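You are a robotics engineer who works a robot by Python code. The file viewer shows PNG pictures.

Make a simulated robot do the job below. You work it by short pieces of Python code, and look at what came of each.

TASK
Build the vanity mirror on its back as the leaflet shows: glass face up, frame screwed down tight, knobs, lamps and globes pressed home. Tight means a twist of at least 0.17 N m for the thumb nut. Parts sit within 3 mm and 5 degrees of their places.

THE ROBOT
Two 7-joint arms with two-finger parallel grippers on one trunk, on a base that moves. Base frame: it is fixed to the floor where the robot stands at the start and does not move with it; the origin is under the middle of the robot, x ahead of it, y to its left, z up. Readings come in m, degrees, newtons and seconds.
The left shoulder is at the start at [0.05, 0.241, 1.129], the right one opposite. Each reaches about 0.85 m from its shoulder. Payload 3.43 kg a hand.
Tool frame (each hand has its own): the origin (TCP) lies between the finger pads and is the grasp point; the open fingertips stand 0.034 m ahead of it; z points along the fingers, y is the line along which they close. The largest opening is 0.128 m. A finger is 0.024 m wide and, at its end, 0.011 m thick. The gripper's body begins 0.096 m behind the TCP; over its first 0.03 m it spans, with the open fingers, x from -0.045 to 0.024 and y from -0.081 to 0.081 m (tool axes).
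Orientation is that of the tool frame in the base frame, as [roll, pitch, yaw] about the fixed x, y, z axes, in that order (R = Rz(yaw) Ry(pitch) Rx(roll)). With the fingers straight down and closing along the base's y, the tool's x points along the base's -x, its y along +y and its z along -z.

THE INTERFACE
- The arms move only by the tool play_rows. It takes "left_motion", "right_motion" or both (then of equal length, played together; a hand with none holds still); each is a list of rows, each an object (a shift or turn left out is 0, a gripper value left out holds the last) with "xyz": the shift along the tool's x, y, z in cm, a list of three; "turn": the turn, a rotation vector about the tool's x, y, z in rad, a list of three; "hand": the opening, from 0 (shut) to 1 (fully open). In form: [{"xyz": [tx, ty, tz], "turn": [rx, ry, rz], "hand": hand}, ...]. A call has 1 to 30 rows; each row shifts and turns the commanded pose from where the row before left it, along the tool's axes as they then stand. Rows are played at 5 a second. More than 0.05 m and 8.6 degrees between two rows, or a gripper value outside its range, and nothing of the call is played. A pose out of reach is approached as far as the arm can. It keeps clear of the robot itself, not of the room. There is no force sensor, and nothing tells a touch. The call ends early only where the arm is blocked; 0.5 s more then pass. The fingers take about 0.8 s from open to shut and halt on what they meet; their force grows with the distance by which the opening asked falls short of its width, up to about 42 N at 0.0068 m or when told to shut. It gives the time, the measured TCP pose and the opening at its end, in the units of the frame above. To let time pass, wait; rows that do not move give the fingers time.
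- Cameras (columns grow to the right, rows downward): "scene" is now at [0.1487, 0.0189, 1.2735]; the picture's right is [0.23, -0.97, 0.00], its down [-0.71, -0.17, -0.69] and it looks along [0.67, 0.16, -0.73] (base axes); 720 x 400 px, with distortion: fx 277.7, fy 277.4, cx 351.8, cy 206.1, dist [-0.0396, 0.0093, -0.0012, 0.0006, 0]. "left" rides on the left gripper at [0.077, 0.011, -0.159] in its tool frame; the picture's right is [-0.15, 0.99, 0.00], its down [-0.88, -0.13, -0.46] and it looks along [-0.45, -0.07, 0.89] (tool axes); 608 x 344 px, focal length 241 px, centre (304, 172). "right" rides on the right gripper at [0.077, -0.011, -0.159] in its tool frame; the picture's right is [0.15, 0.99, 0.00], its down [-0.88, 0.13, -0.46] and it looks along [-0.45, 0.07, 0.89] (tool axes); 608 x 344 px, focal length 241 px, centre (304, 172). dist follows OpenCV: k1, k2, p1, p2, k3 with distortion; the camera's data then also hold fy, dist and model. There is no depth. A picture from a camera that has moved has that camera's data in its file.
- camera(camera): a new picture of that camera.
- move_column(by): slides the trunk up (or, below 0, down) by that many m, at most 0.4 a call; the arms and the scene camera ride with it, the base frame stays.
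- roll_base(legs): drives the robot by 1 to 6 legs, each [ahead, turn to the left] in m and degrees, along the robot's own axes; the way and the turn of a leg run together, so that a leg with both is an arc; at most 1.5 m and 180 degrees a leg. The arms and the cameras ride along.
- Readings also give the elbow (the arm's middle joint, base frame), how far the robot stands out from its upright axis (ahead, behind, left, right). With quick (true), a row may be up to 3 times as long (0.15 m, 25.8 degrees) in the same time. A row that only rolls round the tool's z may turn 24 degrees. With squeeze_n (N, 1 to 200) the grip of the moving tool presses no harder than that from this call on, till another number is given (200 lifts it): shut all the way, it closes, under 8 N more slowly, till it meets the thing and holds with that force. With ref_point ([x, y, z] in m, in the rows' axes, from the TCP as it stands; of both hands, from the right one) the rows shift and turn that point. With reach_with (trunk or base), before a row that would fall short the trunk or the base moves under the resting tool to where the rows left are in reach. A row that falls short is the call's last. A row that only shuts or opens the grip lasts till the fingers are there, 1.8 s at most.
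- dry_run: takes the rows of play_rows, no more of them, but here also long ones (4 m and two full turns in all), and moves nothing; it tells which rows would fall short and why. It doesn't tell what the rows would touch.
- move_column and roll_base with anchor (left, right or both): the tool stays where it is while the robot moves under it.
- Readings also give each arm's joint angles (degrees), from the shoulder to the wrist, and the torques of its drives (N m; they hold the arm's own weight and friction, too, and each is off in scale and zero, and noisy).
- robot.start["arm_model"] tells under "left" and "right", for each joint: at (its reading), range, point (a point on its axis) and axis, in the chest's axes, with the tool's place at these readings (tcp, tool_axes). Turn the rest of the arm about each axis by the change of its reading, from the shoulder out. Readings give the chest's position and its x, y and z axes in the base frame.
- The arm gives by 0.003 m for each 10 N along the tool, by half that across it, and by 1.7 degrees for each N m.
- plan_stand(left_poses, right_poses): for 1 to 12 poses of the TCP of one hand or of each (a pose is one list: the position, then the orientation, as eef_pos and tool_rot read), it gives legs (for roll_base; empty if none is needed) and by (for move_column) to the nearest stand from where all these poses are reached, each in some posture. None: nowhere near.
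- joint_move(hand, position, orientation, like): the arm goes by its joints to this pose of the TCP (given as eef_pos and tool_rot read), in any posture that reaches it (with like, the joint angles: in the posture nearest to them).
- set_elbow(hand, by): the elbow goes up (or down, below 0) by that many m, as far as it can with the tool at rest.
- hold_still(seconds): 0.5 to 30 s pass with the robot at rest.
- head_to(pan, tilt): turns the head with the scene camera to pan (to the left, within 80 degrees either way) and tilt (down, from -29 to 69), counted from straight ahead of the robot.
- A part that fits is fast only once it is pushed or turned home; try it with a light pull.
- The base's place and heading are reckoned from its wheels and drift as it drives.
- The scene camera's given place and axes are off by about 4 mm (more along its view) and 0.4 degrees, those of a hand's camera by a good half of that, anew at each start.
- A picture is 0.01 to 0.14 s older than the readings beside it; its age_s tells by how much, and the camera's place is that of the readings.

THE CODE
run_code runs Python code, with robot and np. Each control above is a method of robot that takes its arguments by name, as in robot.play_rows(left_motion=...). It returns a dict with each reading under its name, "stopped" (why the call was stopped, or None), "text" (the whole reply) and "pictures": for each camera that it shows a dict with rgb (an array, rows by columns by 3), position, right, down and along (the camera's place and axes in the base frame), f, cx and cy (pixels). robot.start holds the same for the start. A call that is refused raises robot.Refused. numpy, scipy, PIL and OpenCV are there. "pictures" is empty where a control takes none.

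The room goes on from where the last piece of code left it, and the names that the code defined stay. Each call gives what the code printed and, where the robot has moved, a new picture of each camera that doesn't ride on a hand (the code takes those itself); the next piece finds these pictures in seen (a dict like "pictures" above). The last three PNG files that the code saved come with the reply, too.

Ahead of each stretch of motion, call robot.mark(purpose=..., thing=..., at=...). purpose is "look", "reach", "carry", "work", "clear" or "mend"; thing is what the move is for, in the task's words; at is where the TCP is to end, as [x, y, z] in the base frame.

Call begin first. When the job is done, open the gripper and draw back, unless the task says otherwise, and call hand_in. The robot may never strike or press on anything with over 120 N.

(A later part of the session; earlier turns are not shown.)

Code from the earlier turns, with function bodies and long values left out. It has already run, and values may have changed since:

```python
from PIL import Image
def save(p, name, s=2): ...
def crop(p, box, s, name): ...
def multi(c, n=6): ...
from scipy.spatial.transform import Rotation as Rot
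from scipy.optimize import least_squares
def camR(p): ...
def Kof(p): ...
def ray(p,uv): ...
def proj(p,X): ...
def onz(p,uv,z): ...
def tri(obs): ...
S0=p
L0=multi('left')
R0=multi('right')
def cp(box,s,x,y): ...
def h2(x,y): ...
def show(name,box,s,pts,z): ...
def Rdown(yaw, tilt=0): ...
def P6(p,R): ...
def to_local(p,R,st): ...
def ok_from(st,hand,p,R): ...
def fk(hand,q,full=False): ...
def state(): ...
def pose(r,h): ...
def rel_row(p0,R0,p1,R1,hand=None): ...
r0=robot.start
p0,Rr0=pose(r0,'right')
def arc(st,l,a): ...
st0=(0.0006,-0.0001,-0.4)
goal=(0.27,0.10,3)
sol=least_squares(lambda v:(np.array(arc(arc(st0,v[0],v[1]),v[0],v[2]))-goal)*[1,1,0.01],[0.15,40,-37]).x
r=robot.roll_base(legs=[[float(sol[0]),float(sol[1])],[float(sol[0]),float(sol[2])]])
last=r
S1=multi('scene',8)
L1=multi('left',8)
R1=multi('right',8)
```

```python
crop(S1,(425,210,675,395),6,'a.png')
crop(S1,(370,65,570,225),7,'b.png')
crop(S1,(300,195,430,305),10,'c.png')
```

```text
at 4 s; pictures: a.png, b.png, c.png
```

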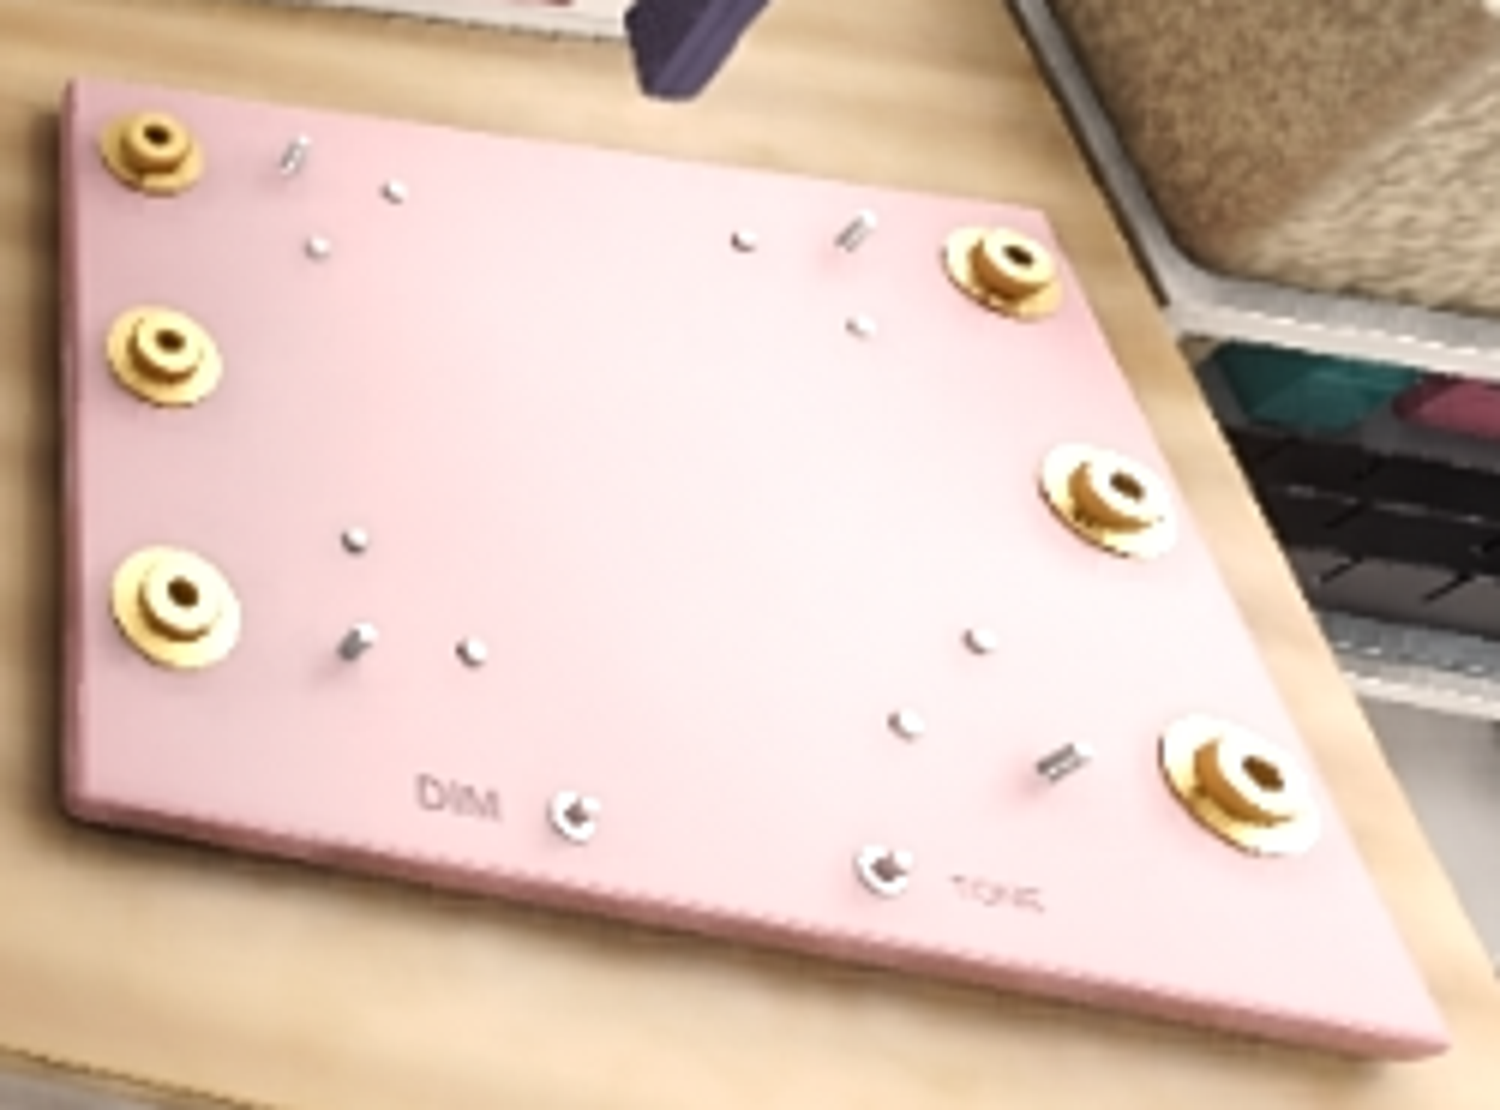

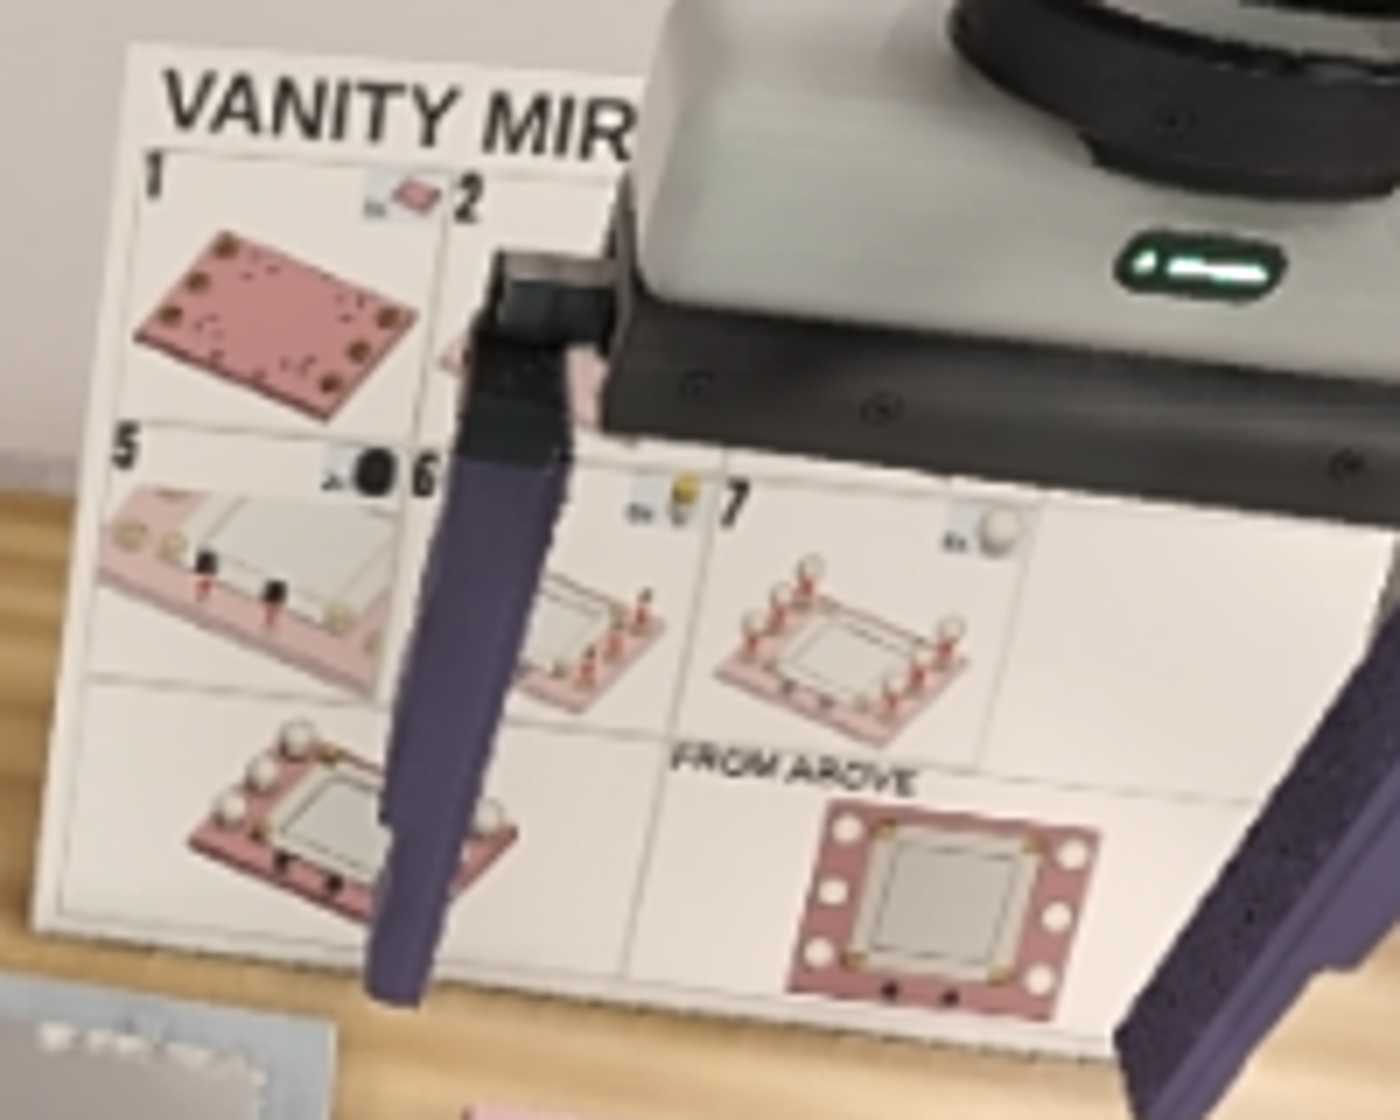

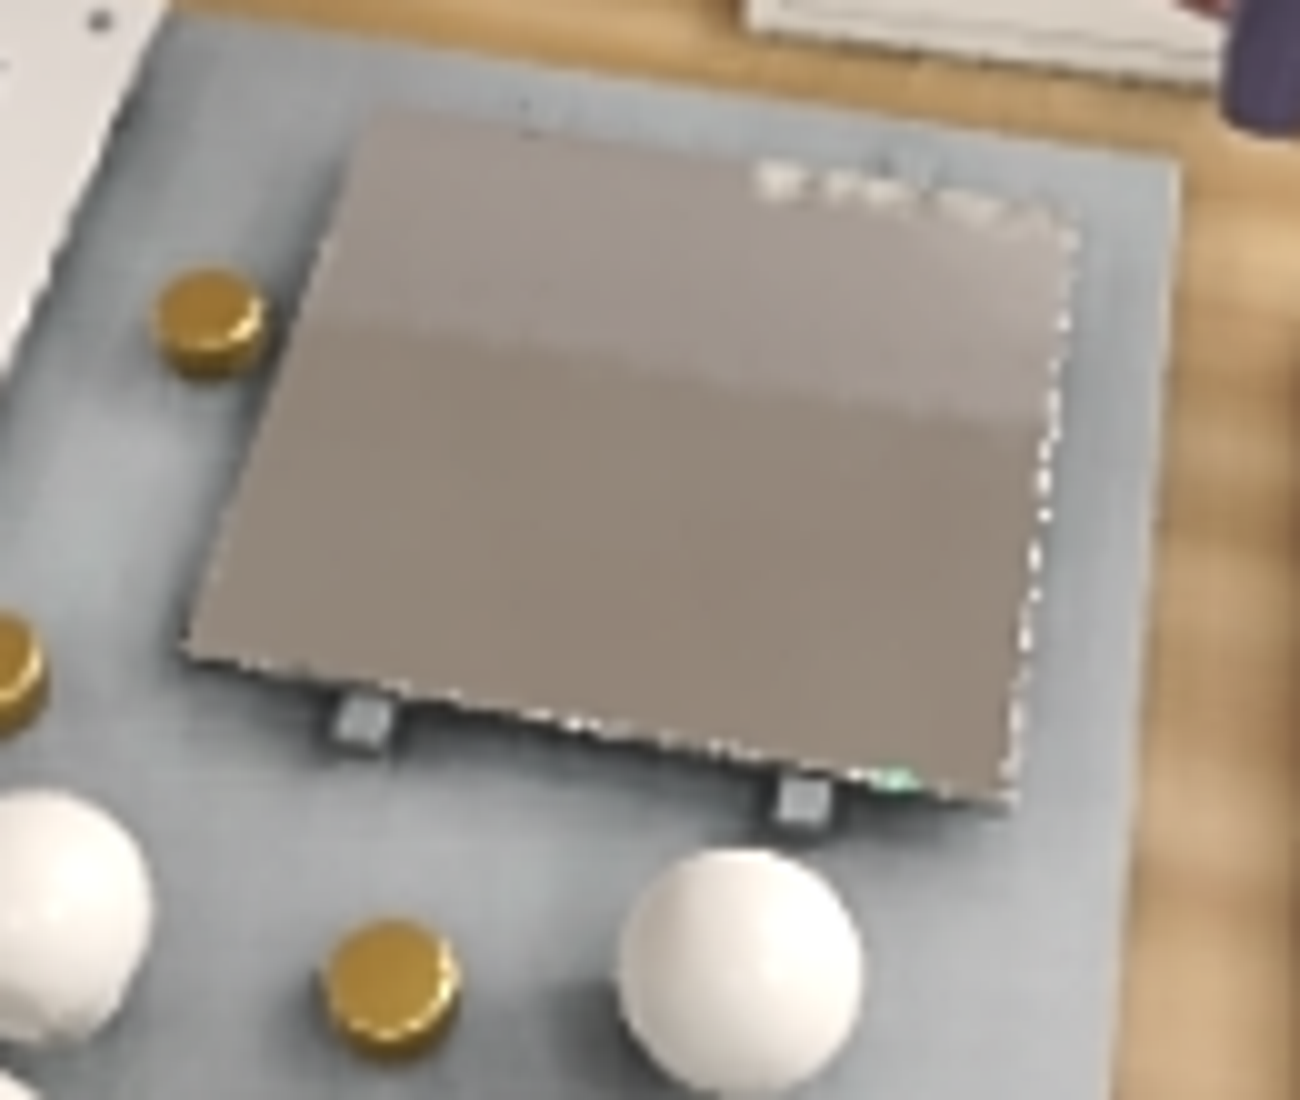

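```python
crop(R1,(60,0,330,200),5,'a.png')
crop(R1,(310,0,608,235),5,'b.png')
crop(L1,(120,10,440,245),5,'c.png')
```

```text
at 4 s; pictures: a.png, b.png, c.png
```

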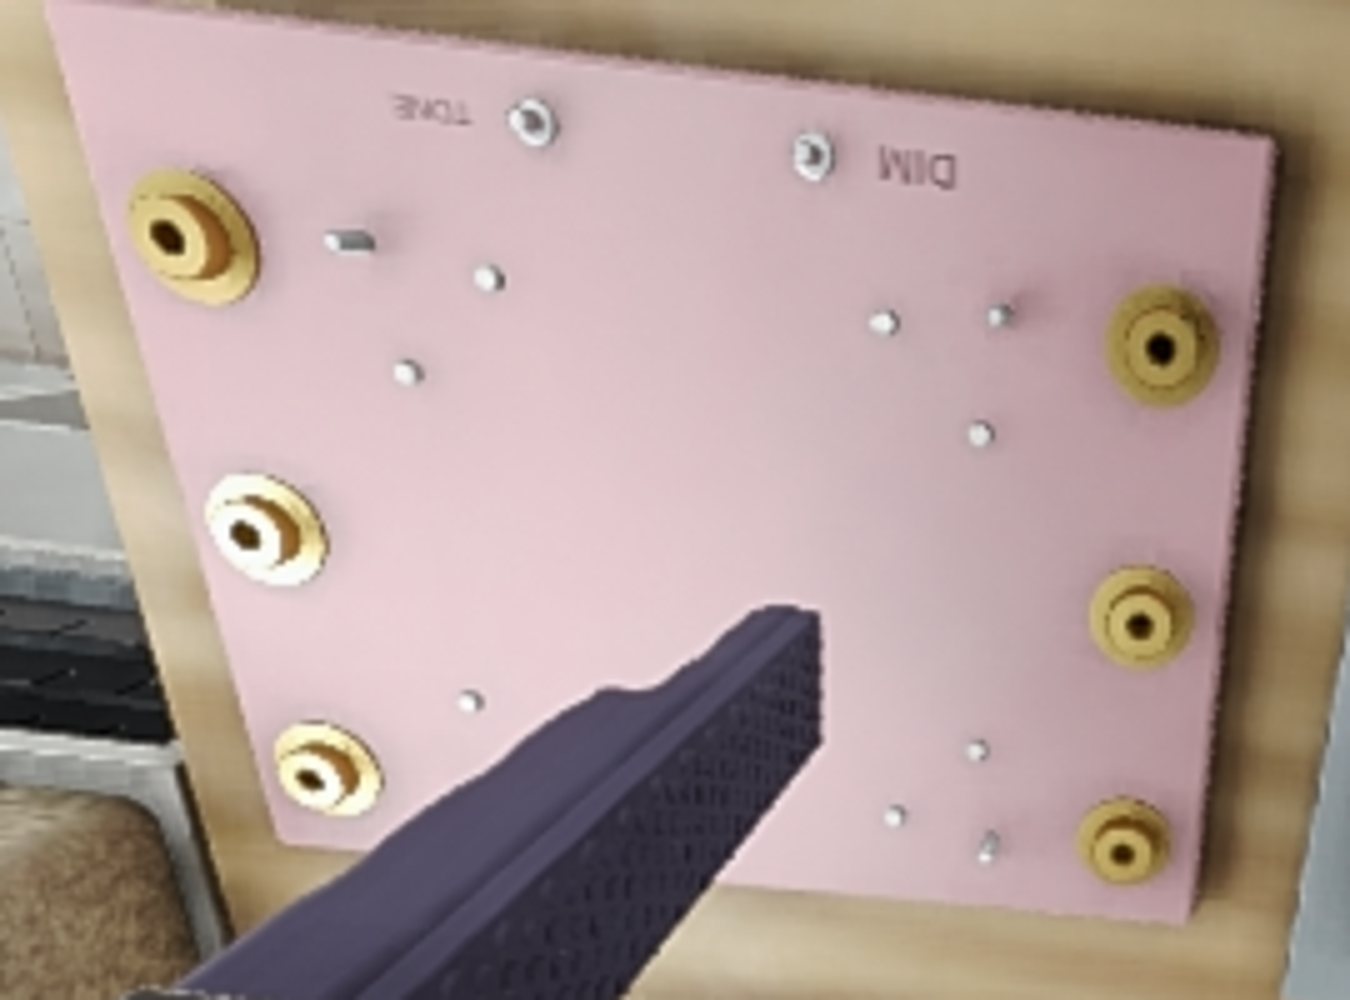

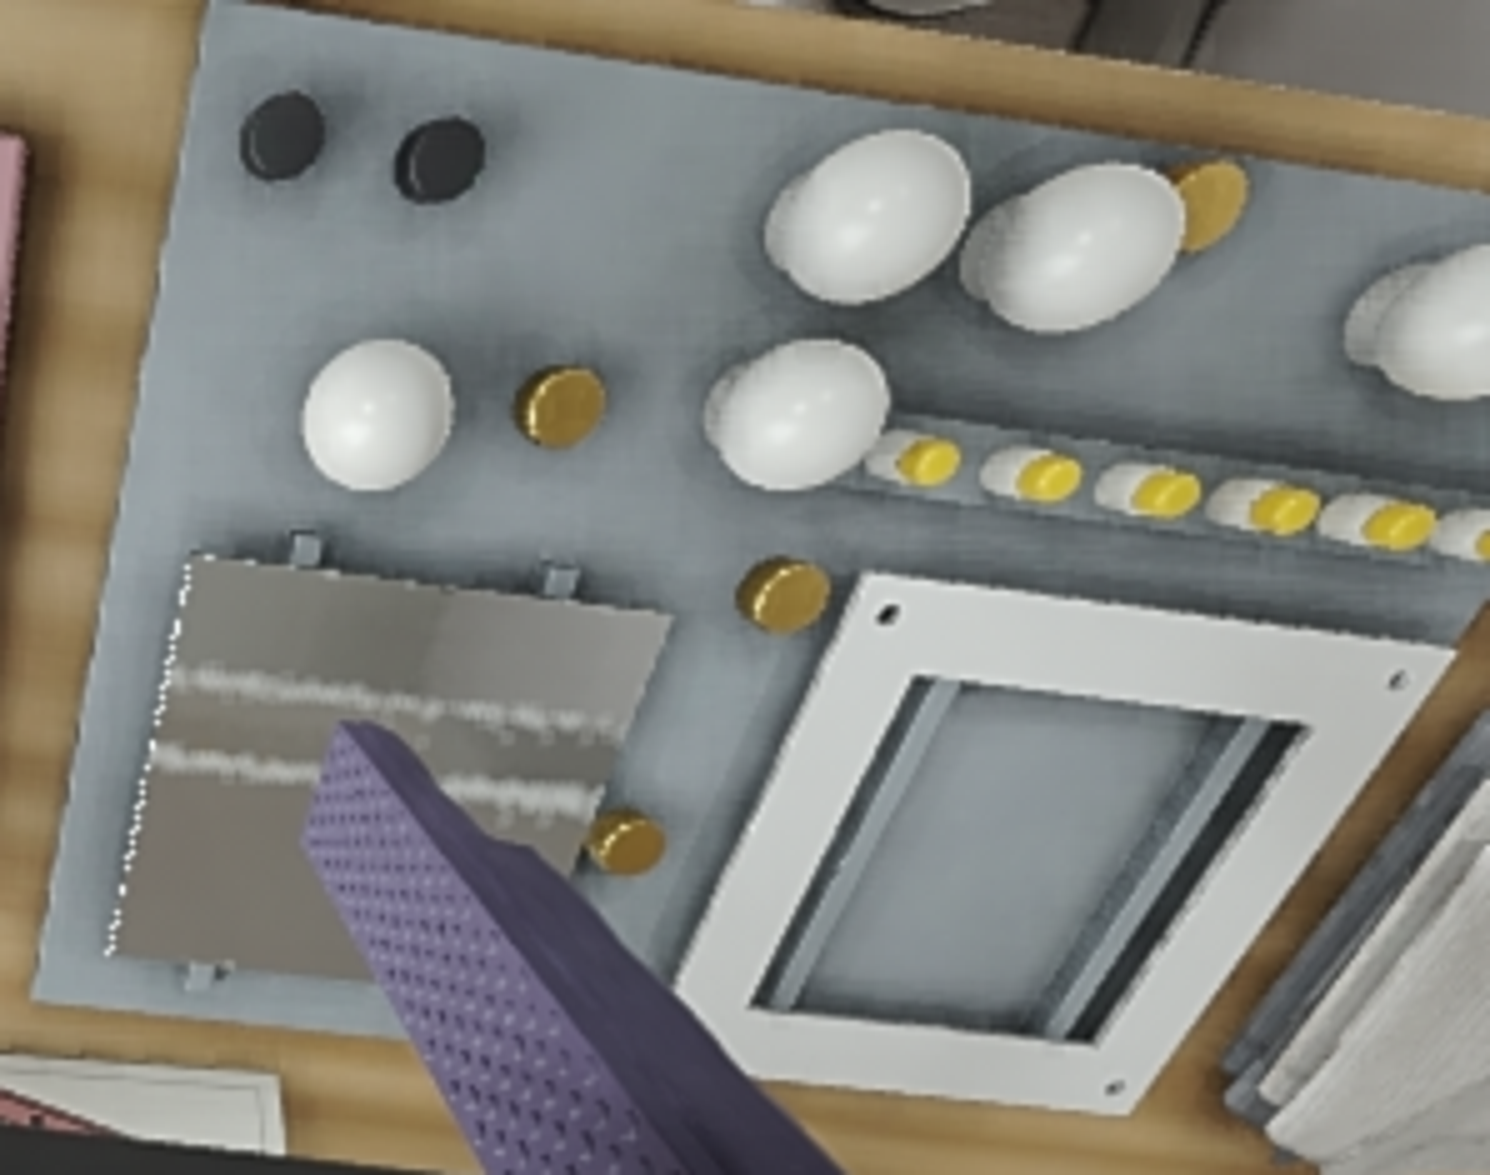

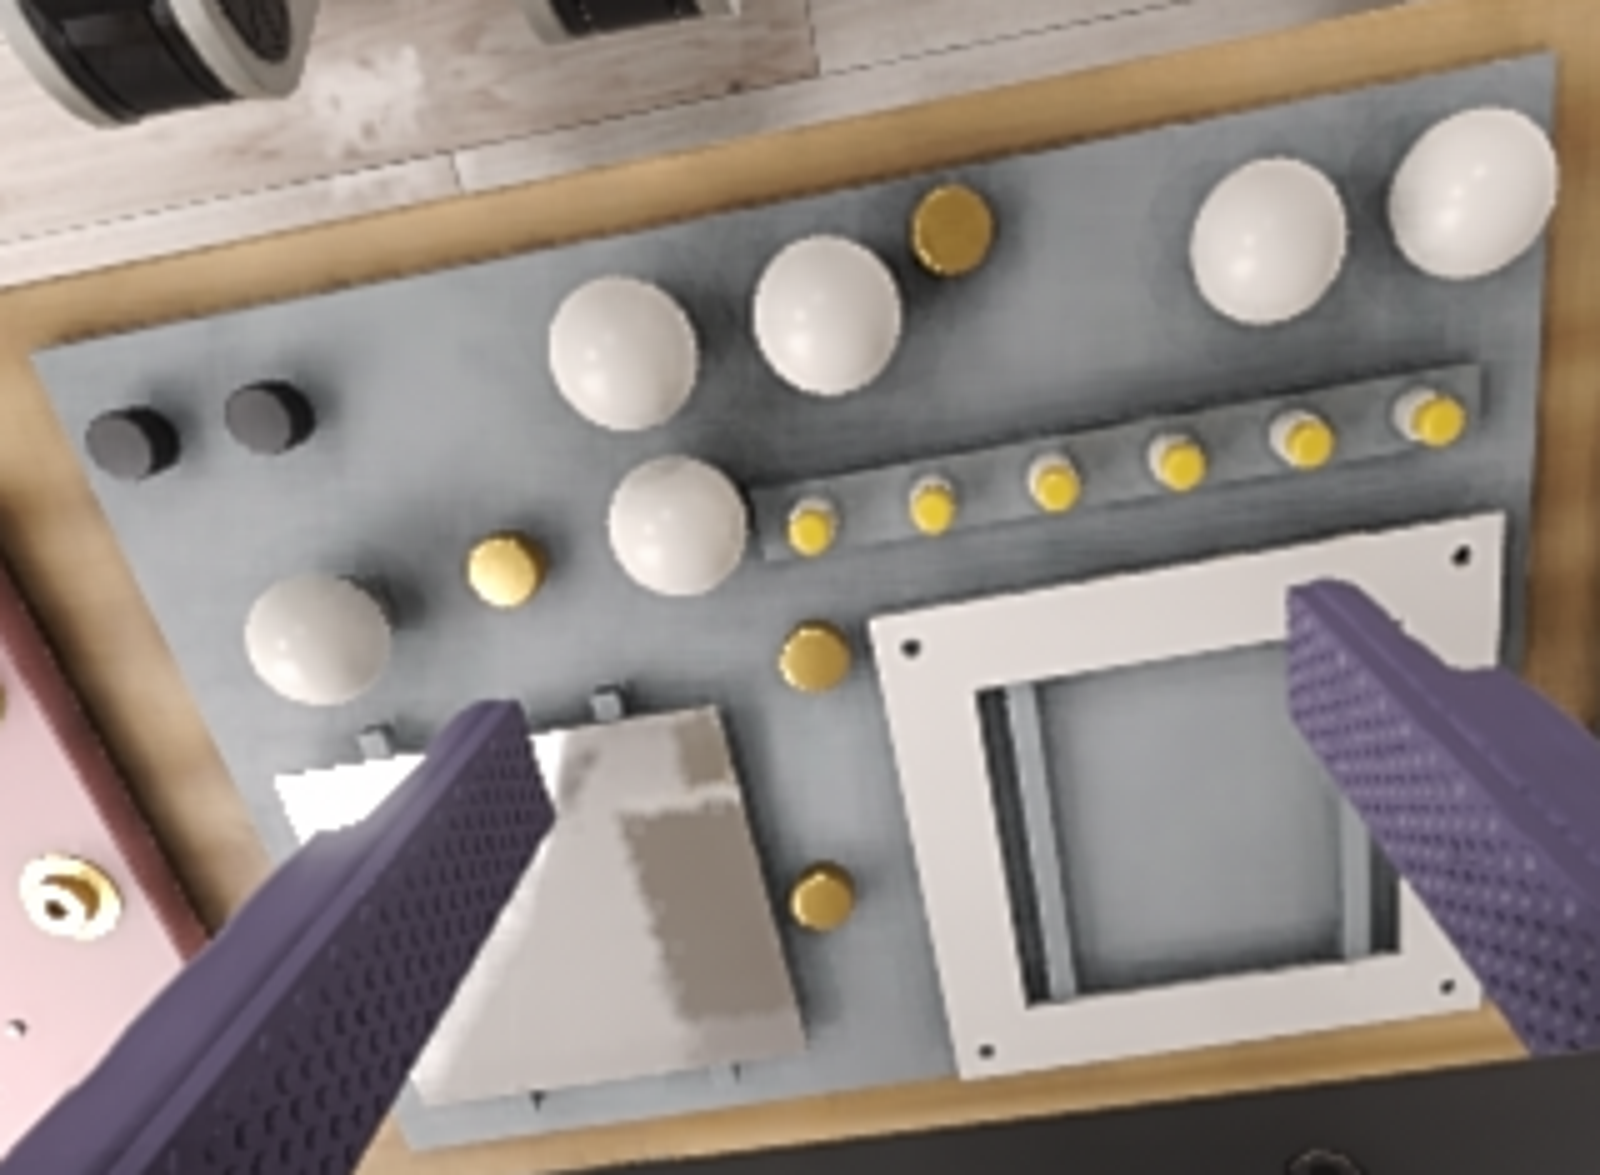

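```python
PIC={}   # name -> dict(p, cam, stand)
OBS=[]   # (pic, landmark, uv, sigma)
def addpic(name,p,cam,stand): PIC[name]=dict(p=p,cam=cam,stand=stand)
def addobs(name,box,s,d,sig=0.4):
    for k,(x,y) in d.items():
        OBS[:]=[o for o in OBS if not(o[0]==name and o[1]==k)]
        OBS.append((name,k,cp(box,s,x,y),sig))
addpic('S1',S1,'scene',1);addpic('L1',L1,'left',1);addpic('R1',R1,'right',1)
addobs('S1',(425,210),6,dict(sLn=(182,593),sLm=(169,342),sLf=(155,135),sRn=(1261,773),sRm=(1125,486),sRf=(1018,257),
   pFL=(474,649),pFR=(908,720),pLn=(357,537),pLf=(318,243),pRn=(983,637),pRf=(863,323),pBL=(395,187),pBR=(746,237),
   tLn=(365,633),tLf=(302,141),tRn=(1080,750),tRf=(868,217)))
addobs('S1',(140,170),5,dict(hLn=(307,356),hRn=(712,437),hLf=(503,81),hRf=(850,135),fLn=(266,376),fRn=(735,467),fRf=(884,121),fLf=(492,64),
   iLn=(372,327),iRn=(688,387),iRf=(801,157),iLf=(521,116),mRn=(1327,975),mRf=(1388,207),mLn=(47,664),
   n1=(905,283),n2=(793,457),n3=(996,616),n4=(487,719),k1=(1261,842),k2=(1120,810)))
addobs('S1',(300,195),10,dict(gLn=(183,645),gRn=(1015,800),gRf=(1080,208),gLf=(378,105),railL=(364,719),railR=(804,800)),0.6)
addobs('R1',(60,0),5,dict(sLn=(1160,347),sLm=(1139,625),sLf=(1122,853),sRn=(166,236),sRm=(245,535),sRf=(310,779),
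   pFL=(883,322),pFR=(486,277),pLn=(980,434),pLf=(975,750),pRn=(405,372),pRf=(469,702),pBL=(895,817),
   tLn=(997,316),tLf=(986,855),tRn=(335,240)))
addobs('R1',(310,0),5,dict(hRn=(888,614),hLn=(1398,680),hLf=(1115,1087),fRn=(863,573),fLn=(1457,651),fLf=(1131,1114),iRn=(914,675),iLn=(1313,725),iLf=(1095,1046),iRf=(749,1006),
   mRf=(33,998),n1=(632,845),n2=(789,595),n3=(565,407),k1=(287,133),k2=(447,157)))
addobs('R1',(310,0),5,dict(gRn=(191,553),gLn=(672,617),gRf=(107,954),railL=(560,579),railR=(305,548)),0.6)
addobs('L1',(120,10),5,dict(hRn=(910,648),hLn=(1461,555),hRf=(986,1051),hLf=(1447,987),fRn=(869,620),fLn=(1504,511),fRf=(961,1079),fLf=(1479,1007),iRn=(975,690),iRf=(1027,1007),iLf=(1399,953),
   mRn=(32,354),mLn=(1556,53),mRf=(412,1151),n1=(821,901),n2=(814,660),n3=(501,573),n4=(953,229),k1=(119,446),k2=(257,419),sLm=(56,908),pLf=(14,1029)))
addobs('L1',(120,10),5,dict(gRn=(274,775),gLn=(717,704),gLf=(806,1047),railL=(606,706),railR=(374,744)),0.6)

CAL={'scene':np.zeros(6),'left':np.zeros(6),'right':np.zeros(6)}
STAND={}; LM={}; PERT={}
def fix(p,cam,stand=None,cal=None,st=None,pert=None):
    c=CAL[cam] if cal is None else cal
    if pert is not None: c=c+pert
    R=camR(p); pos=np.array(p['position'])+R@c[:3]; R=R@Rot.from_rotvec(c[3:]).as_matrix()
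    s=st if st is not None else STAND.get(stand)
    if s is not None:
        Rz=Rot.from_rotvec([0,0,s[2]]).as_matrix(); o=np.array([0.7,0.1,0])
        pos=Rz@(pos-o)+o+[s[0],s[1],0]; R=Rz@R
    q=dict(p); q['position']=pos;q['right'],q['down'],q['along']=R.T
    return q
def fproj(q,X):
    Xc=(np.array(X).reshape(-1,3)-q['position'])@np.array([q['right'],q['down'],q['along']]).T
    x=Xc[:,0]/Xc[:,2];y=Xc[:,1]/Xc[:,2]
    d=q.get('dist')
    if d is not None:
        r2=x*x+y*y;k=1+d[0]*r2+d[1]*r2*r2+d[4]*r2**3
        x,y=x*k+2*d[2]*x*y+d[3]*(r2+2*x*x),y*k+d[2]*(r2+2*y*y)+2*d[3]*x*y
    return np.c_[q['f']*x+q['cx'],q.get('fy',q['f'])*y+q['cy']]
GROUPS=[['sLn','sLm','sLf','sRn','sRm','sRf'],['pFL','pFR','pLn','pLf','pRn','pRf','pBL','pBR'],['tLn','tLf','tRn','tRf'],['hLn','hRn','hLf','hRf'],['fLn','fRn','fRf','fLf','iLn','iRn','iRf','iLf'],['mRn','mRf','mLn'],['n1','n2','n3','n4'],['k1','k2'],['gLn','gRn','gRf','gLf'],['railL','railR']]
REF=1
def BA(verbose=True,thr=1.0):
    from collections import Counter
    cnt=Counter(o[1] for o in OBS); ing=set(sum(GROUPS,[]))
    names=[k for k in cnt if cnt[k]>=2 or k in ing]
    for k in names:
        if k not in LM:
            ob=[(fix(PIC[o[0]]['p'],PIC[o[0]]['cam'],PIC[o[0]]['stand']),o[2]) for o in OBS if o[1]==k]
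            LM[k]=tri(ob)[0] if len(ob)>1 else onz(ob[0][0],ob[0][1],0.78)
    cams=list(CAL); pcs=[n for n in PIC if any(o[0]==n for o in OBS)]; sts=sorted(set(PIC[n]['stand'] for n in pcs)-{REF})
    ix={k:i for i,k in enumerate(names)}
    by={n:[o for o in OBS if o[0]==n and o[1] in ix] for n in pcs}
    arr={n:(np.array([ix[o[1]] for o in by[n]],int),np.array([o[2] for o in by[n]]),np.array([o[3] for o in by[n]])) for n in pcs}
    x0=np.r_[np.concatenate([CAL[c] for c in cams]),np.concatenate([PERT.get(n,np.zeros(6)) for n in pcs]),np.array([STAND.get(s,np.zeros(3)) for s in sts]).ravel(),np.array([LM[k] for k in names]).ravel()]
    a=18;b=a+6*len(pcs);c_=b+3*len(sts)
    def un(x): return dict(zip(cams,x[:a].reshape(-1,6))),dict(zip(pcs,x[a:b].reshape(-1,6))),dict(zip(sts,x[b:c_].reshape(-1,3))),x[c_:].reshape(-1,3)
    sc={'scene':np.r_[.003,.003,.005,[np.radians(.3)]*3],'left':np.r_[.0015,.0015,.003,[np.radians(.2)]*3]};sc['right']=sc['left']
    sp=np.r_[[.0004]*3,[np.radians(.06)]*3]
    def res(x,det=False):
        cal,pe,st,X=un(x);out=[];D={}
        for n in pcs:
            P=PIC[n];q=fix(P['p'],P['cam'],None,cal[P['cam']],st.get(P['stand']),pe[n])
            i,uv,sg=arr[n];e=fproj(q,X[i])-uv;D[n]=e;e=(e/sg[:,None]).ravel();out.append(np.sign(e)*np.sqrt(2*4*(np.sqrt(1+e*e/4)-1)));out.append(pe[n]/sp)
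        for c in cams: out.append(cal[c]/sc[c])
        for s in sts: out.append(st[s]/[.01,.01,.02])
        for g in GROUPS:
            z=np.array([X[ix[k],2] for k in g if k in ix])
            if len(z)>1: out.append((z-z.mean())/0.0002)
        return D if det else np.concatenate(out)
    sol=least_squares(res,x0,x_scale=1e-3,method='lm')
    cal,pe,st,X=un(sol.x);CAL.update(cal);PERT.update(pe);STAND.update(st)
    for k in names: LM[k]=X[ix[k]]
    cov=np.linalg.pinv(sol.jac.T@sol.jac);sd=np.sqrt(np.diag(cov))
    D=res(sol.x,True)
    if verbose:
        for j,c in enumerate(cams): print(c,(cal[c][:3]*1e3).round(2),np.degrees(cal[c][3:]).round(2),'sd',(sd[6*j:6*j+3]*1e3).round(1))
        for s in sts: print('stand',s,(st[s][:2]*1e3).round(2),np.degrees(st[s][2]).round(3))
        for n in pcs: print(n,'rms',np.sqrt((D[n]**2).mean()).round(2),(pe[n][:3]*1e3).round(1),np.degrees(pe[n][3:]).round(2),[(o[1],e.round(1).tolist()) for o,e in zip(by[n],D[n]) if np.abs(e).max()>thr])
    return {k:sd[c_+3*i:c_+3*i+3] for k,i in ix.items()}
def FP(n):
    P=PIC[n];return fix(P['p'],P['cam'],P['stand'],pert=PERT.get(n))
sd=BA()
for g in GROUPS:
    for k in g: print(k,LM[k],(sd[k]*1e3).round(1))
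```

```text
scene [-0.74  1.62  2.32] [-0.21 -0.39  0.2 ] sd [1.5 1.6 2.3]
left [-0.47 -1.31  0.68] [ 0.12 -0.06  0.21] sd [1.4 1.3 2. ]
right [-0.03  1.74 -1.76] [-0.01 -0.01 -0.04] sd [1.4 1.2 2. ]
S1 rms 0.19 [-0.  0.  0.] [-0.01 -0.02  0.01] []
L1 rms 0.22 [-0.  -0.1  0. ] [ 0.01 -0.01  0.02] []
R1 rms 0.16 [-0.   0.1 -0. ] [-0. -0. -0.] []
sLn [0.6651 0.0152 0.7896] [1.8 1.8 3.5]
sLm [0.7522 0.0233 0.7896] [2.1 1.8 3.5]
sLf [0.8394 0.032  0.7896] [2.6 1.9 3.5]
sRn [ 0.6933 -0.2786  0.7896] [2.1 3.8 3.5]
sRm [ 0.7805 -0.2699  0.7896] [2.5 3.7 3.5]
sRf [ 0.8674 -0.2615  0.7896] [3.  3.7 3.5]
pFL [ 0.6756 -0.0709  0.7812] [1.8 2.3 3.6]
pFR [ 0.6871 -0.1912  0.7813] [2.  3.1 3.6]
pLn [ 0.7027 -0.0379  0.7812] [1.9 2.1 3.6]
pLf [ 0.8125 -0.0273  0.7812] [2.5 2.1 3.6]
pRn [ 0.72   -0.2186  0.7812] [2.1 3.3 3.6]
pRf [ 0.8299 -0.2077  0.7812] [2.7 3.3 3.6]
pBL [ 0.8457 -0.0544  0.7813] [2.8 2.3 3.6]
pBR [ 0.8575 -0.1751  0.7812] [3.1 3.2 3.6]
tLn [ 0.6657 -0.0349  0.7939] [1.8 2.1 3.6]
tLf [ 0.8478 -0.0178  0.7939] [2.8 2.1 3.6]
tRn [ 0.684  -0.2274  0.7939] [2.  3.4 3.6]
tRf [ 0.8672 -0.2107  0.7939] [3.3 3.5 3.6]
hLn [0.6685 0.5542 0.7804] [1.9 3.  3.4]
hRn [0.6827 0.3627 0.7805] [1.8 1.9 3.4]
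hLf [0.8502 0.5675 0.7805] [2.8 3.2 3.4]
hRf [0.8642 0.3762 0.7805] [2.8 2.1 3.4]
fLn [0.6548 0.567  0.7799] [1.9 3.1 3.4]
fRn [0.6717 0.348  0.7799] [1.8 1.8 3.4]
fRf [0.8788 0.3641 0.7799] [2.9 2.  3.4]
fLf [0.8617 0.5825 0.78  ] [2.8 3.3 3.4]
iLn [0.6902 0.5368 0.7799] [2.  2.9 3.4]
iRn [0.7015 0.3842 0.7799] [1.9 2.  3.4]
iRf [0.8433 0.3947 0.7799] [2.6 2.1 3.4]
iLf [0.832  0.5463 0.7799] [2.6 3.  3.4]
mRn [0.5581 0.0834 0.7648] [1.6 1.6 3.6]
mRf [0.9065 0.1094 0.7649] [3.  1.7 3.6]
mLn [0.5214 0.5731 0.7648] [1.9 3.2 3.6]
n1 [0.7843 0.3162 0.7789] [2.2 1.7 3.3]
n2 [0.684  0.3272 0.7789] [1.8 1.7 3.3]
n3 [0.6417 0.2247 0.7789] [1.7 1.4 3.3]
n4 [0.5505 0.389  0.7789] [1.7 1.9 3.3]
k1 [0.5873 0.1127 0.7835] [1.6 1.4 3.3]
k2 [0.5838 0.1605 0.7835] [1.6 1.4 3.3]
gLn [0.6984 0.2899 0.7798] [1.9 1.7 3.4]
gRn [0.7104 0.1194 0.7798] [1.9 1.6 3.4]
gRf [0.8706 0.1308 0.7799] [2.9 1.8 3.4]
gLf [0.8556 0.3001 0.7798] [2.9 1.9 3.4]
railL [0.6951 0.2486 0.7759] [1.9 1.6 3.5]
railR [0.7021 0.1587 0.7759] [1.9 1.5 3.5]
at 4 s; pictures: none, as the robot has not moved
```

```python
def sheet(items,name,cols=None):
    ims=[]
    for p,box,s in items:
        a=p['rgb'] if isinstance(p,dict) else p
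        im=Image.fromarray(a).crop(box); ims.append(im.resize((im.width*s,im.height*s),Image.BICUBIC))
    cols=cols or len(ims); w=max(i.width for i in ims);h=max(i.height for i in ims)
    out=Image.new('RGB',(w*cols,h*((len(ims)+cols-1)//cols)))
    for k,i in enumerate(ims): out.paste(i,((k%cols)*w,(k//cols)*h))
    out.save(name)
sheet([(L0,(160,135,240,235),9),(L0,(365,115,445,215),9)],'a.png')
sheet([(R0,(160,110,240,210),9),(R0,(360,135,440,235),9)],'b.png')
sheet([(S1,(145,150,205,230),9),(S1,(235,150,295,230),9),(S1,(400,140,460,220),9),(S1,(520,150,580,230),9)],'c.png',2)
```

```text
at 4 s; pictures: a.png, b.png, c.png
```

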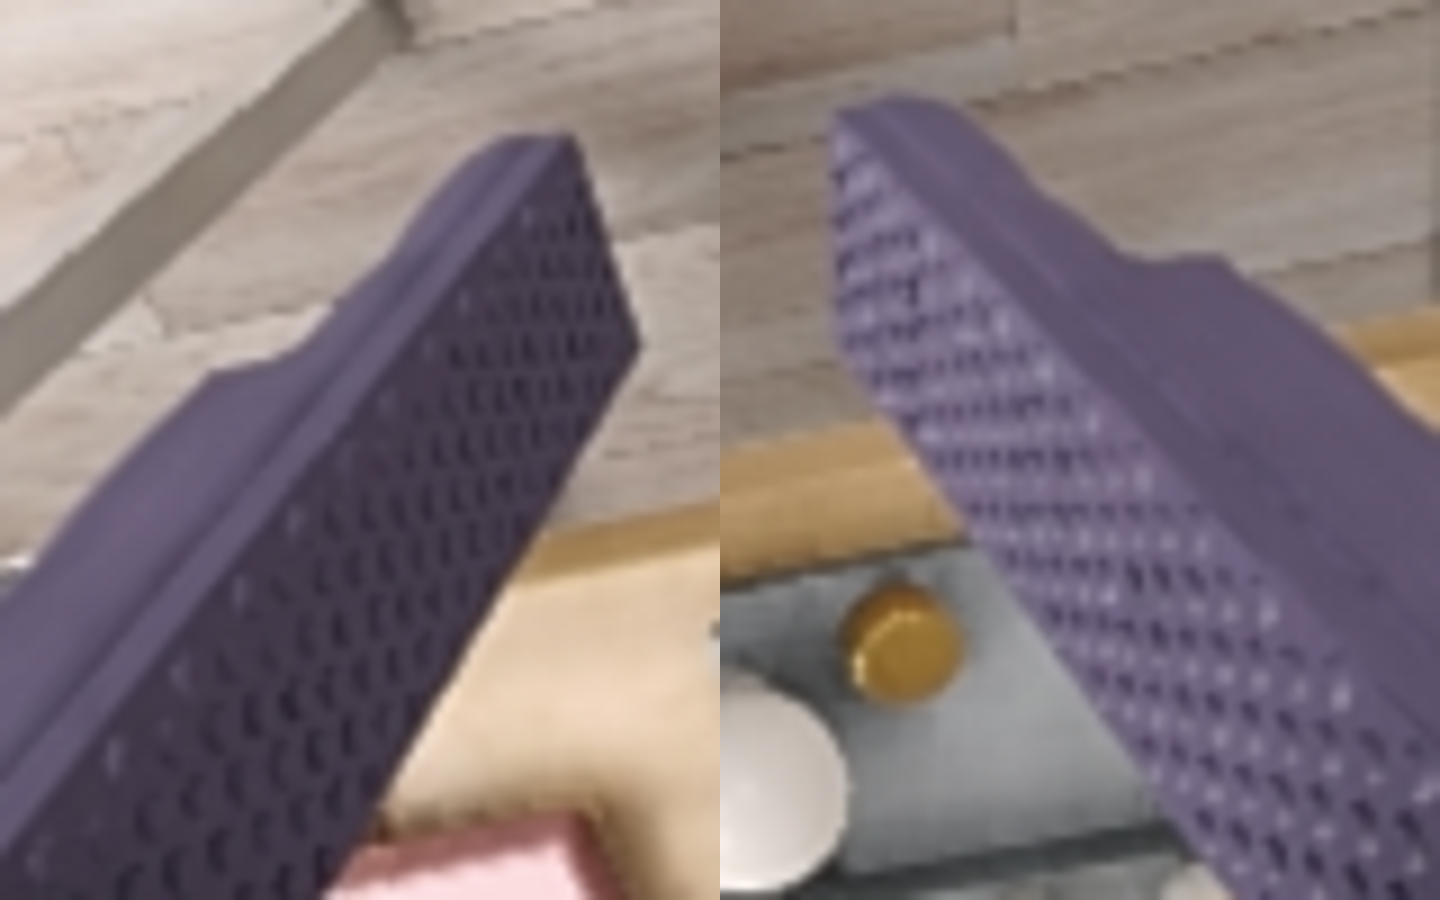

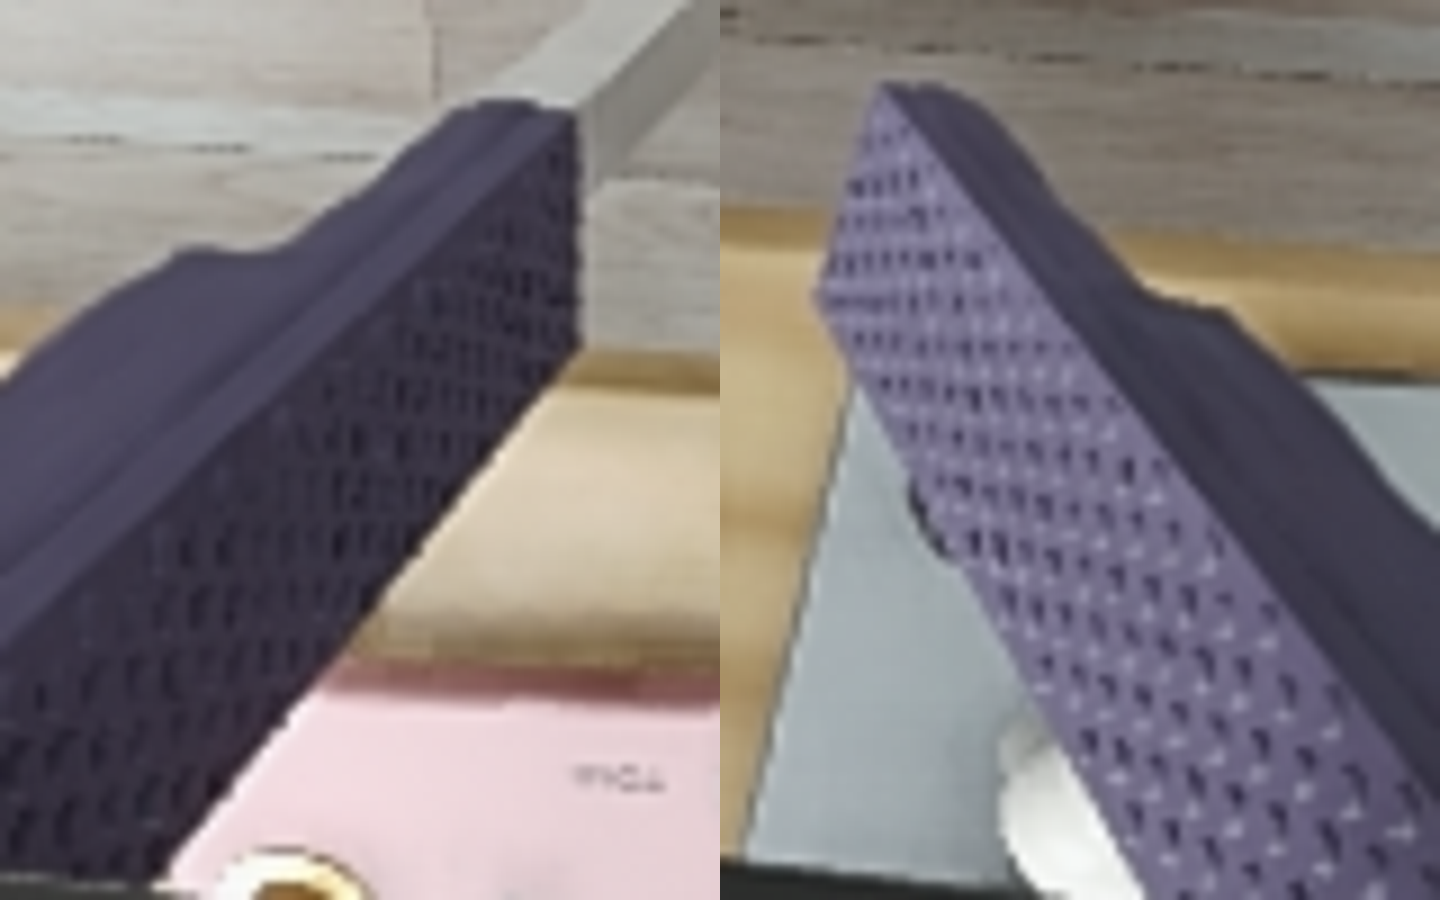

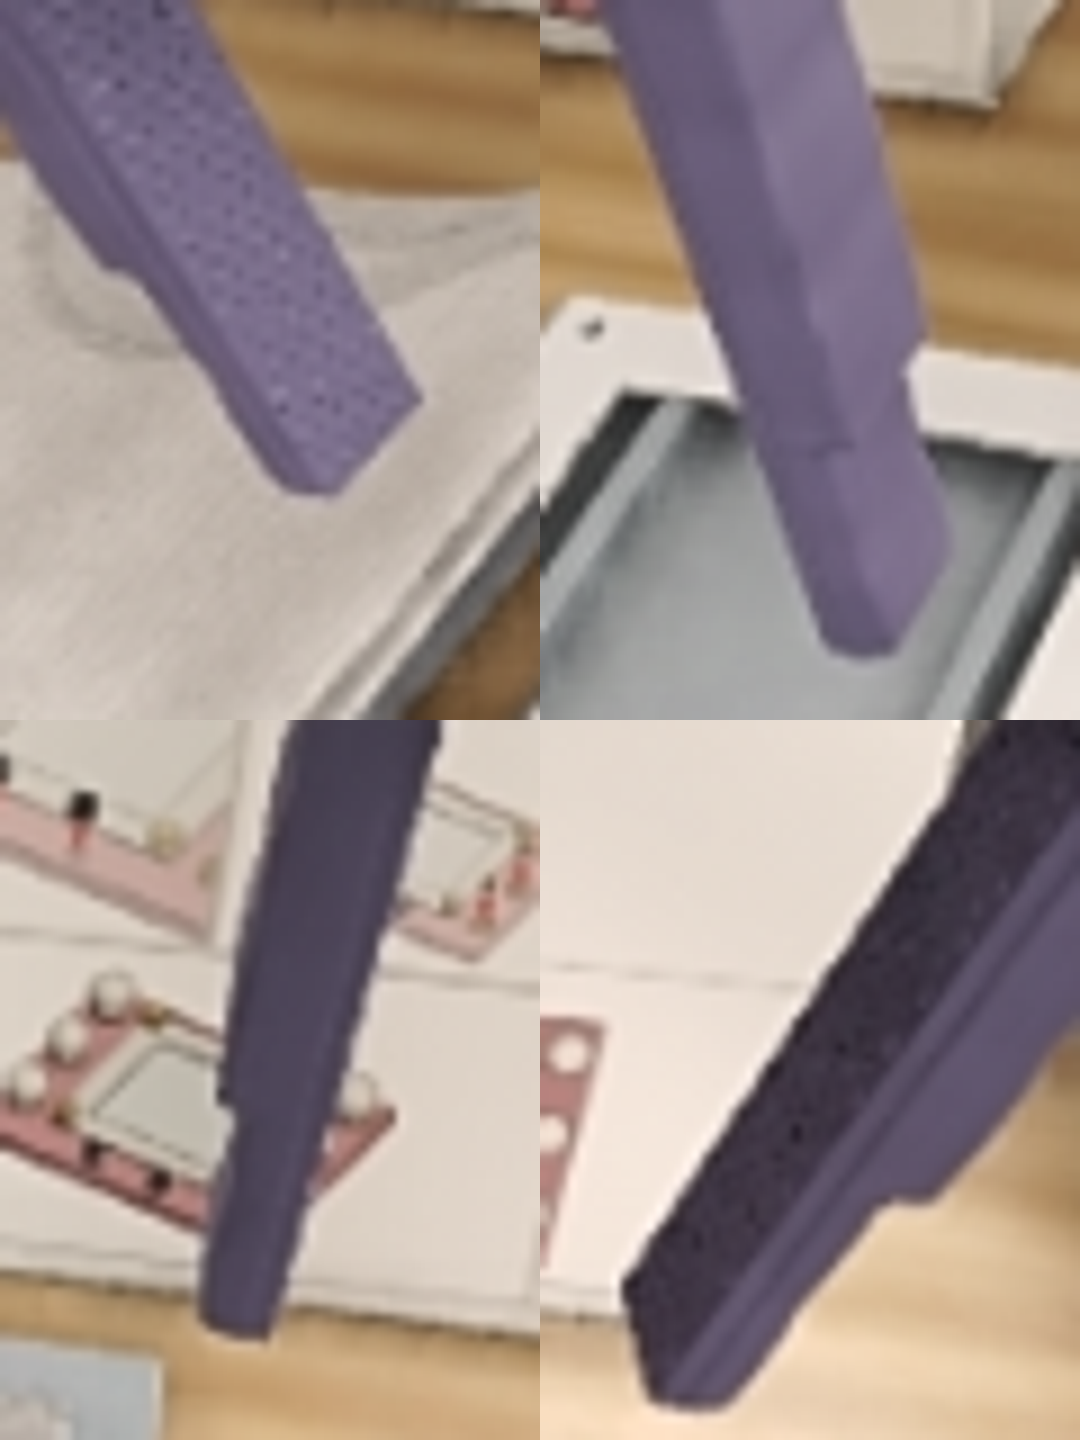

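```python
def mount(p,r,h):
    P,R=pose(r,h); return R.inv().apply(np.array(p['position'])-P), R.inv().as_matrix()@camR(p)
for h,p_,r_ in [('left',L0,robot.start),('left',L1,last),('right',R0,robot.start),('right',R1,last)]:
    a,b=mount(p_,r_,h); print(h,a*1e3,b.T.ravel())
TIP={'left':{(1,-1):cp((160,135),9,570,134),(-1,-1):cp((160,135),9,644,349),(1,1):cp((365,115),9,832-720,112),(-1,1):cp((365,115),9,836-720,350)},
     'right':{(1,-1):cp((160,110),9,578,108),(-1,-1):cp((160,110),9,583,346),(1,1):cp((360,135),9,884-720,82),(-1,1):cp((360,135),9,812-720,297)}}
MNT={}
for h,p_,op in [('left',L1,0.1279),('right',R1,0.1282)]:
    a,b=mount(p_,last,h)
    q=dict(p_);q['position']=a;q['right'],q['down'],q['along']=b.T; q.pop('rgb'); MNT[h]=q
    for k,uv in TIP[h].items():
        v=ray(q,uv); X=a+v*(k[1]*op/2-a[1])/v[1]; X2=a+v*(0.034-a[2])/v[2]
        print(h,k,X*1e3,X2*1e3)
    for (bx,xy) in ([((160,135),(0,860)),((160,135),(325,900)),((365,115),(1440-720,745)),((365,115),(1232-720,900))] if h=='left' else [((160,110),(0,655)),((160,110),(170,868)),((360,135),(1440-720,795)),((360,135),(1145-720,900))]):
        uv=cp(bx,9,*xy);v=ray(q,uv);s=-1 if bx[0]==160 else 1; print('   edge',(a+v*(s*op/2-a[1])/v[1])*1e3)
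```

```text
left [  77.6   10.3 -159.2] [-0.1451  0.9894  0.0008 -0.8805 -0.1288 -0.4562 -0.4513 -0.0669  0.8899]
left [  76.2865   12.0878 -159.8791] [-0.1454  0.9894  0.0002 -0.8805 -0.1293 -0.4561 -0.4513 -0.0664  0.8899]
right [  76.8819  -10.1577 -158.418 ] [ 0.1497  0.9887  0.003  -0.8807  0.1348 -0.454  -0.4493  0.0653  0.891 ]
right [  76.5327  -11.1968 -161.1198] [ 0.1434  0.9897  0.0003 -0.8812  0.1279 -0.4551 -0.4505  0.065   0.8904]
left (1, -1) [ 13.6846 -63.95    22.8844] [  9.8772 -68.5746  34.    ]
left (-1, -1) [ -9.0298 -63.95    23.947 ] [-13.6955 -68.1083  34.    ]
left (1, 1) [ 9.7897 63.95   36.3926] [10.6003 63.3178 34.    ]
left (-1, 1) [-14.0791  63.95    35.7007] [-13.2933  63.499   34.    ]
   edge [ 12.9337 -63.95   -74.1783]
   edge [ -9.3333 -63.95   -52.4049]
   edge [ 10.7829  63.95   -72.1372]
   edge [-13.0473  63.95   -53.1852]
right (1, -1) [ 19.771  -64.1     17.4485] [ 14.5098 -69.0036  34.    ]
right (-1, -1) [ -2.1118 -64.1     18.4322] [ -8.9305 -68.6869  34.    ]
right (1, 1) [12.0217 64.1    40.2145] [14.0129 61.7759 34.    ]
right (-1, 1) [-12.7615  64.1     42.2139] [-9.1543 61.0583 34.    ]
   edge [ 18.5487 -64.1    -73.1947]
   edge [ -2.7222 -64.1    -60.3499]
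   edge [ 12.0749  64.1    -68.996 ]
   edge [-12.8512  64.1    -49.4382]
at 4 s; pictures: none, as the robot has not moved
```

```python
for a,b,c in [(S0,L0,R0),(S1,L1,R1)]:
    for q in (b,c):
        print(camR(a).T@(q['position']-a['position'])*1e3, Rot.from_matrix(camR(a).T@camR(q)).as_rotvec()*57.3)
    print('  L-R',camR(b).T@(c['position']-b['position'])*1e3,Rot.from_matrix(camR(b).T@camR(c)).as_rotvec()*57.3)
for r_,(a,b,c) in [(robot.start,(S0,L0,R0)),(last,(S1,L1,R1))]:
    for h,q in [('left',b),('right',c)]:
        P,R=pose(r_,h); print(h,'tcp in scene cam',camR(a).T@(P-a['position'])*1e3)
        p,Rm=fk(h,r_[h+'_joint angles']); print('   fk',np.array(r_['chest position'])+np.array(r_['chest axes']).T@p-P)
print(S1['position'],L1['position'],R1['position'])
```

```text
[-205.1788  -78.649   189.9097] [ -18.0635  -22.9551 -159.5844]
[156.023  -69.175  183.6693] [  -4.5381  -25.2252 -174.0876]
  L-R [-339.3722  109.4477   58.6778] [  0.1057   7.6505 -15.0197]
[-206.4836  -79.1397  190.7416] [ -17.8581  -22.9802 -159.5587]
[156.7221 -69.5369 182.4917] [  -4.4319  -25.125  -173.9285]
  L-R [-341.8842  109.6792   56.2518] [  0.06     7.602  -14.8755]
left tcp in scene cam [-177.0175  -22.0318  355.6623]
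   fk [ 0.0006 -0.0003 -0.0004]
right tcp in scene cam [163.9916 -16.1085 351.6892]
   fk [-0.0007  0.0005 -0.0001]
left tcp in scene cam [-177.254   -20.803   355.8766]
   fk [ 0.0011  0.0004 -0.0003]
right tcp in scene cam [163.2274 -14.4874 352.4018]
   fk [ 0.0007 -0.0003  0.0009]
[0.4202 0.1285 1.2735] [0.5427 0.38   1.1897] [0.6335 0.0281 1.1891]
at 4 s; pictures: none, as the robot has not moved
```

```python
def nominal_mount(h):
    s=1 if h=='left' else -1; a=np.radians(8.36)*s; t=np.radians(27.08)
    Rz=Rot.from_rotvec([0,0,a]).as_matrix()
    R=Rz@np.array([[0,1,0],[-np.cos(t),0,-np.sin(t)],[-np.sin(t),0,np.cos(t)]]).T
    return Rz@np.array([0.0776,0,-0.1594]),R
print(nominal_mount('left')[0],nominal_mount('left')[1].T)
import inspect
src=inspect.getsource(BA) if False else None
robot.mark(purpose='reach',thing='glass',at=[0.72,-0.04,1.03])
r=robot.roll_base(legs=[[0.03,-11.0]]); last=r
print(r['text'])
S2=multi('scene',6); L2=multi('left',6); R2=multi('right',6)
save(L2,'b.png',2); save(R2,'c.png',2)
for h,p_ in [('left',L2),('right',R2)]:
    a,b=mount(p_,last,h); print(h,a*1e3,b.T.ravel())
```

```text
[ 0.0768  0.0113 -0.1594] [[-0.1454  0.9894  0.    ]
 [-0.8809 -0.1295 -0.4552]
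 [-0.4504 -0.0662  0.8904]]
time: 5.5
left_eef_pos: [0.6959, 0.3008, 1.0287]
left_tool_rot: [-180.0, 0.1, 172.1]
left_opening: 0.1279
left_joint angles: [-24.4, 131.9, 38.7, 119.9, 126.2, -77.6, 48.7]
left_joint torques: [7.82, 4.11, 4.71, -3.96, 0.01, -0.01, -0.07]
left_elbow: [0.5196, 0.5374, 1.3205]
right_eef_pos: [0.7206, -0.0407, 1.029]
right_tool_rot: [180.0, 0.1, 172.1]
right_opening: 0.1282
right_joint angles: [92.7, 22.7, -68.4, 96.3, -84.7, 112.2, -104.9]
right_joint torques: [14.15, -0.64, 5.49, -0.78, 0.09, 0.01, 0.11]
right_elbow: [0.5942, -0.2855, 1.149]
trunk travel left (down, up): [-0.3, 0.101]
robot x, y, heading: [0.3002, 0.0969, -7.9]
stands out: [0.478, 0.28, 0.537, 0.41]
chest position: [0.3029, 0.1015, 1.1292]
chest axes: [[0.9904, -0.1382, -0.0001], [0.1382, 0.9904, 0.0001], [0.0001, -0.0001, 1.0]]
head pan, tilt: [13.5, 46.5]
left [  76.4028    9.854  -160.1336] [-0.1467  0.9892 -0.0015 -0.8811 -0.1313 -0.4542 -0.4495 -0.0653  0.8909]
right [  76.3594  -10.1292 -158.0335] [ 0.1459  0.9893 -0.0009 -0.8817  0.1297 -0.4536 -0.4486  0.0669  0.8912]
at 6 s; pictures: scene, b.png, c.png
```

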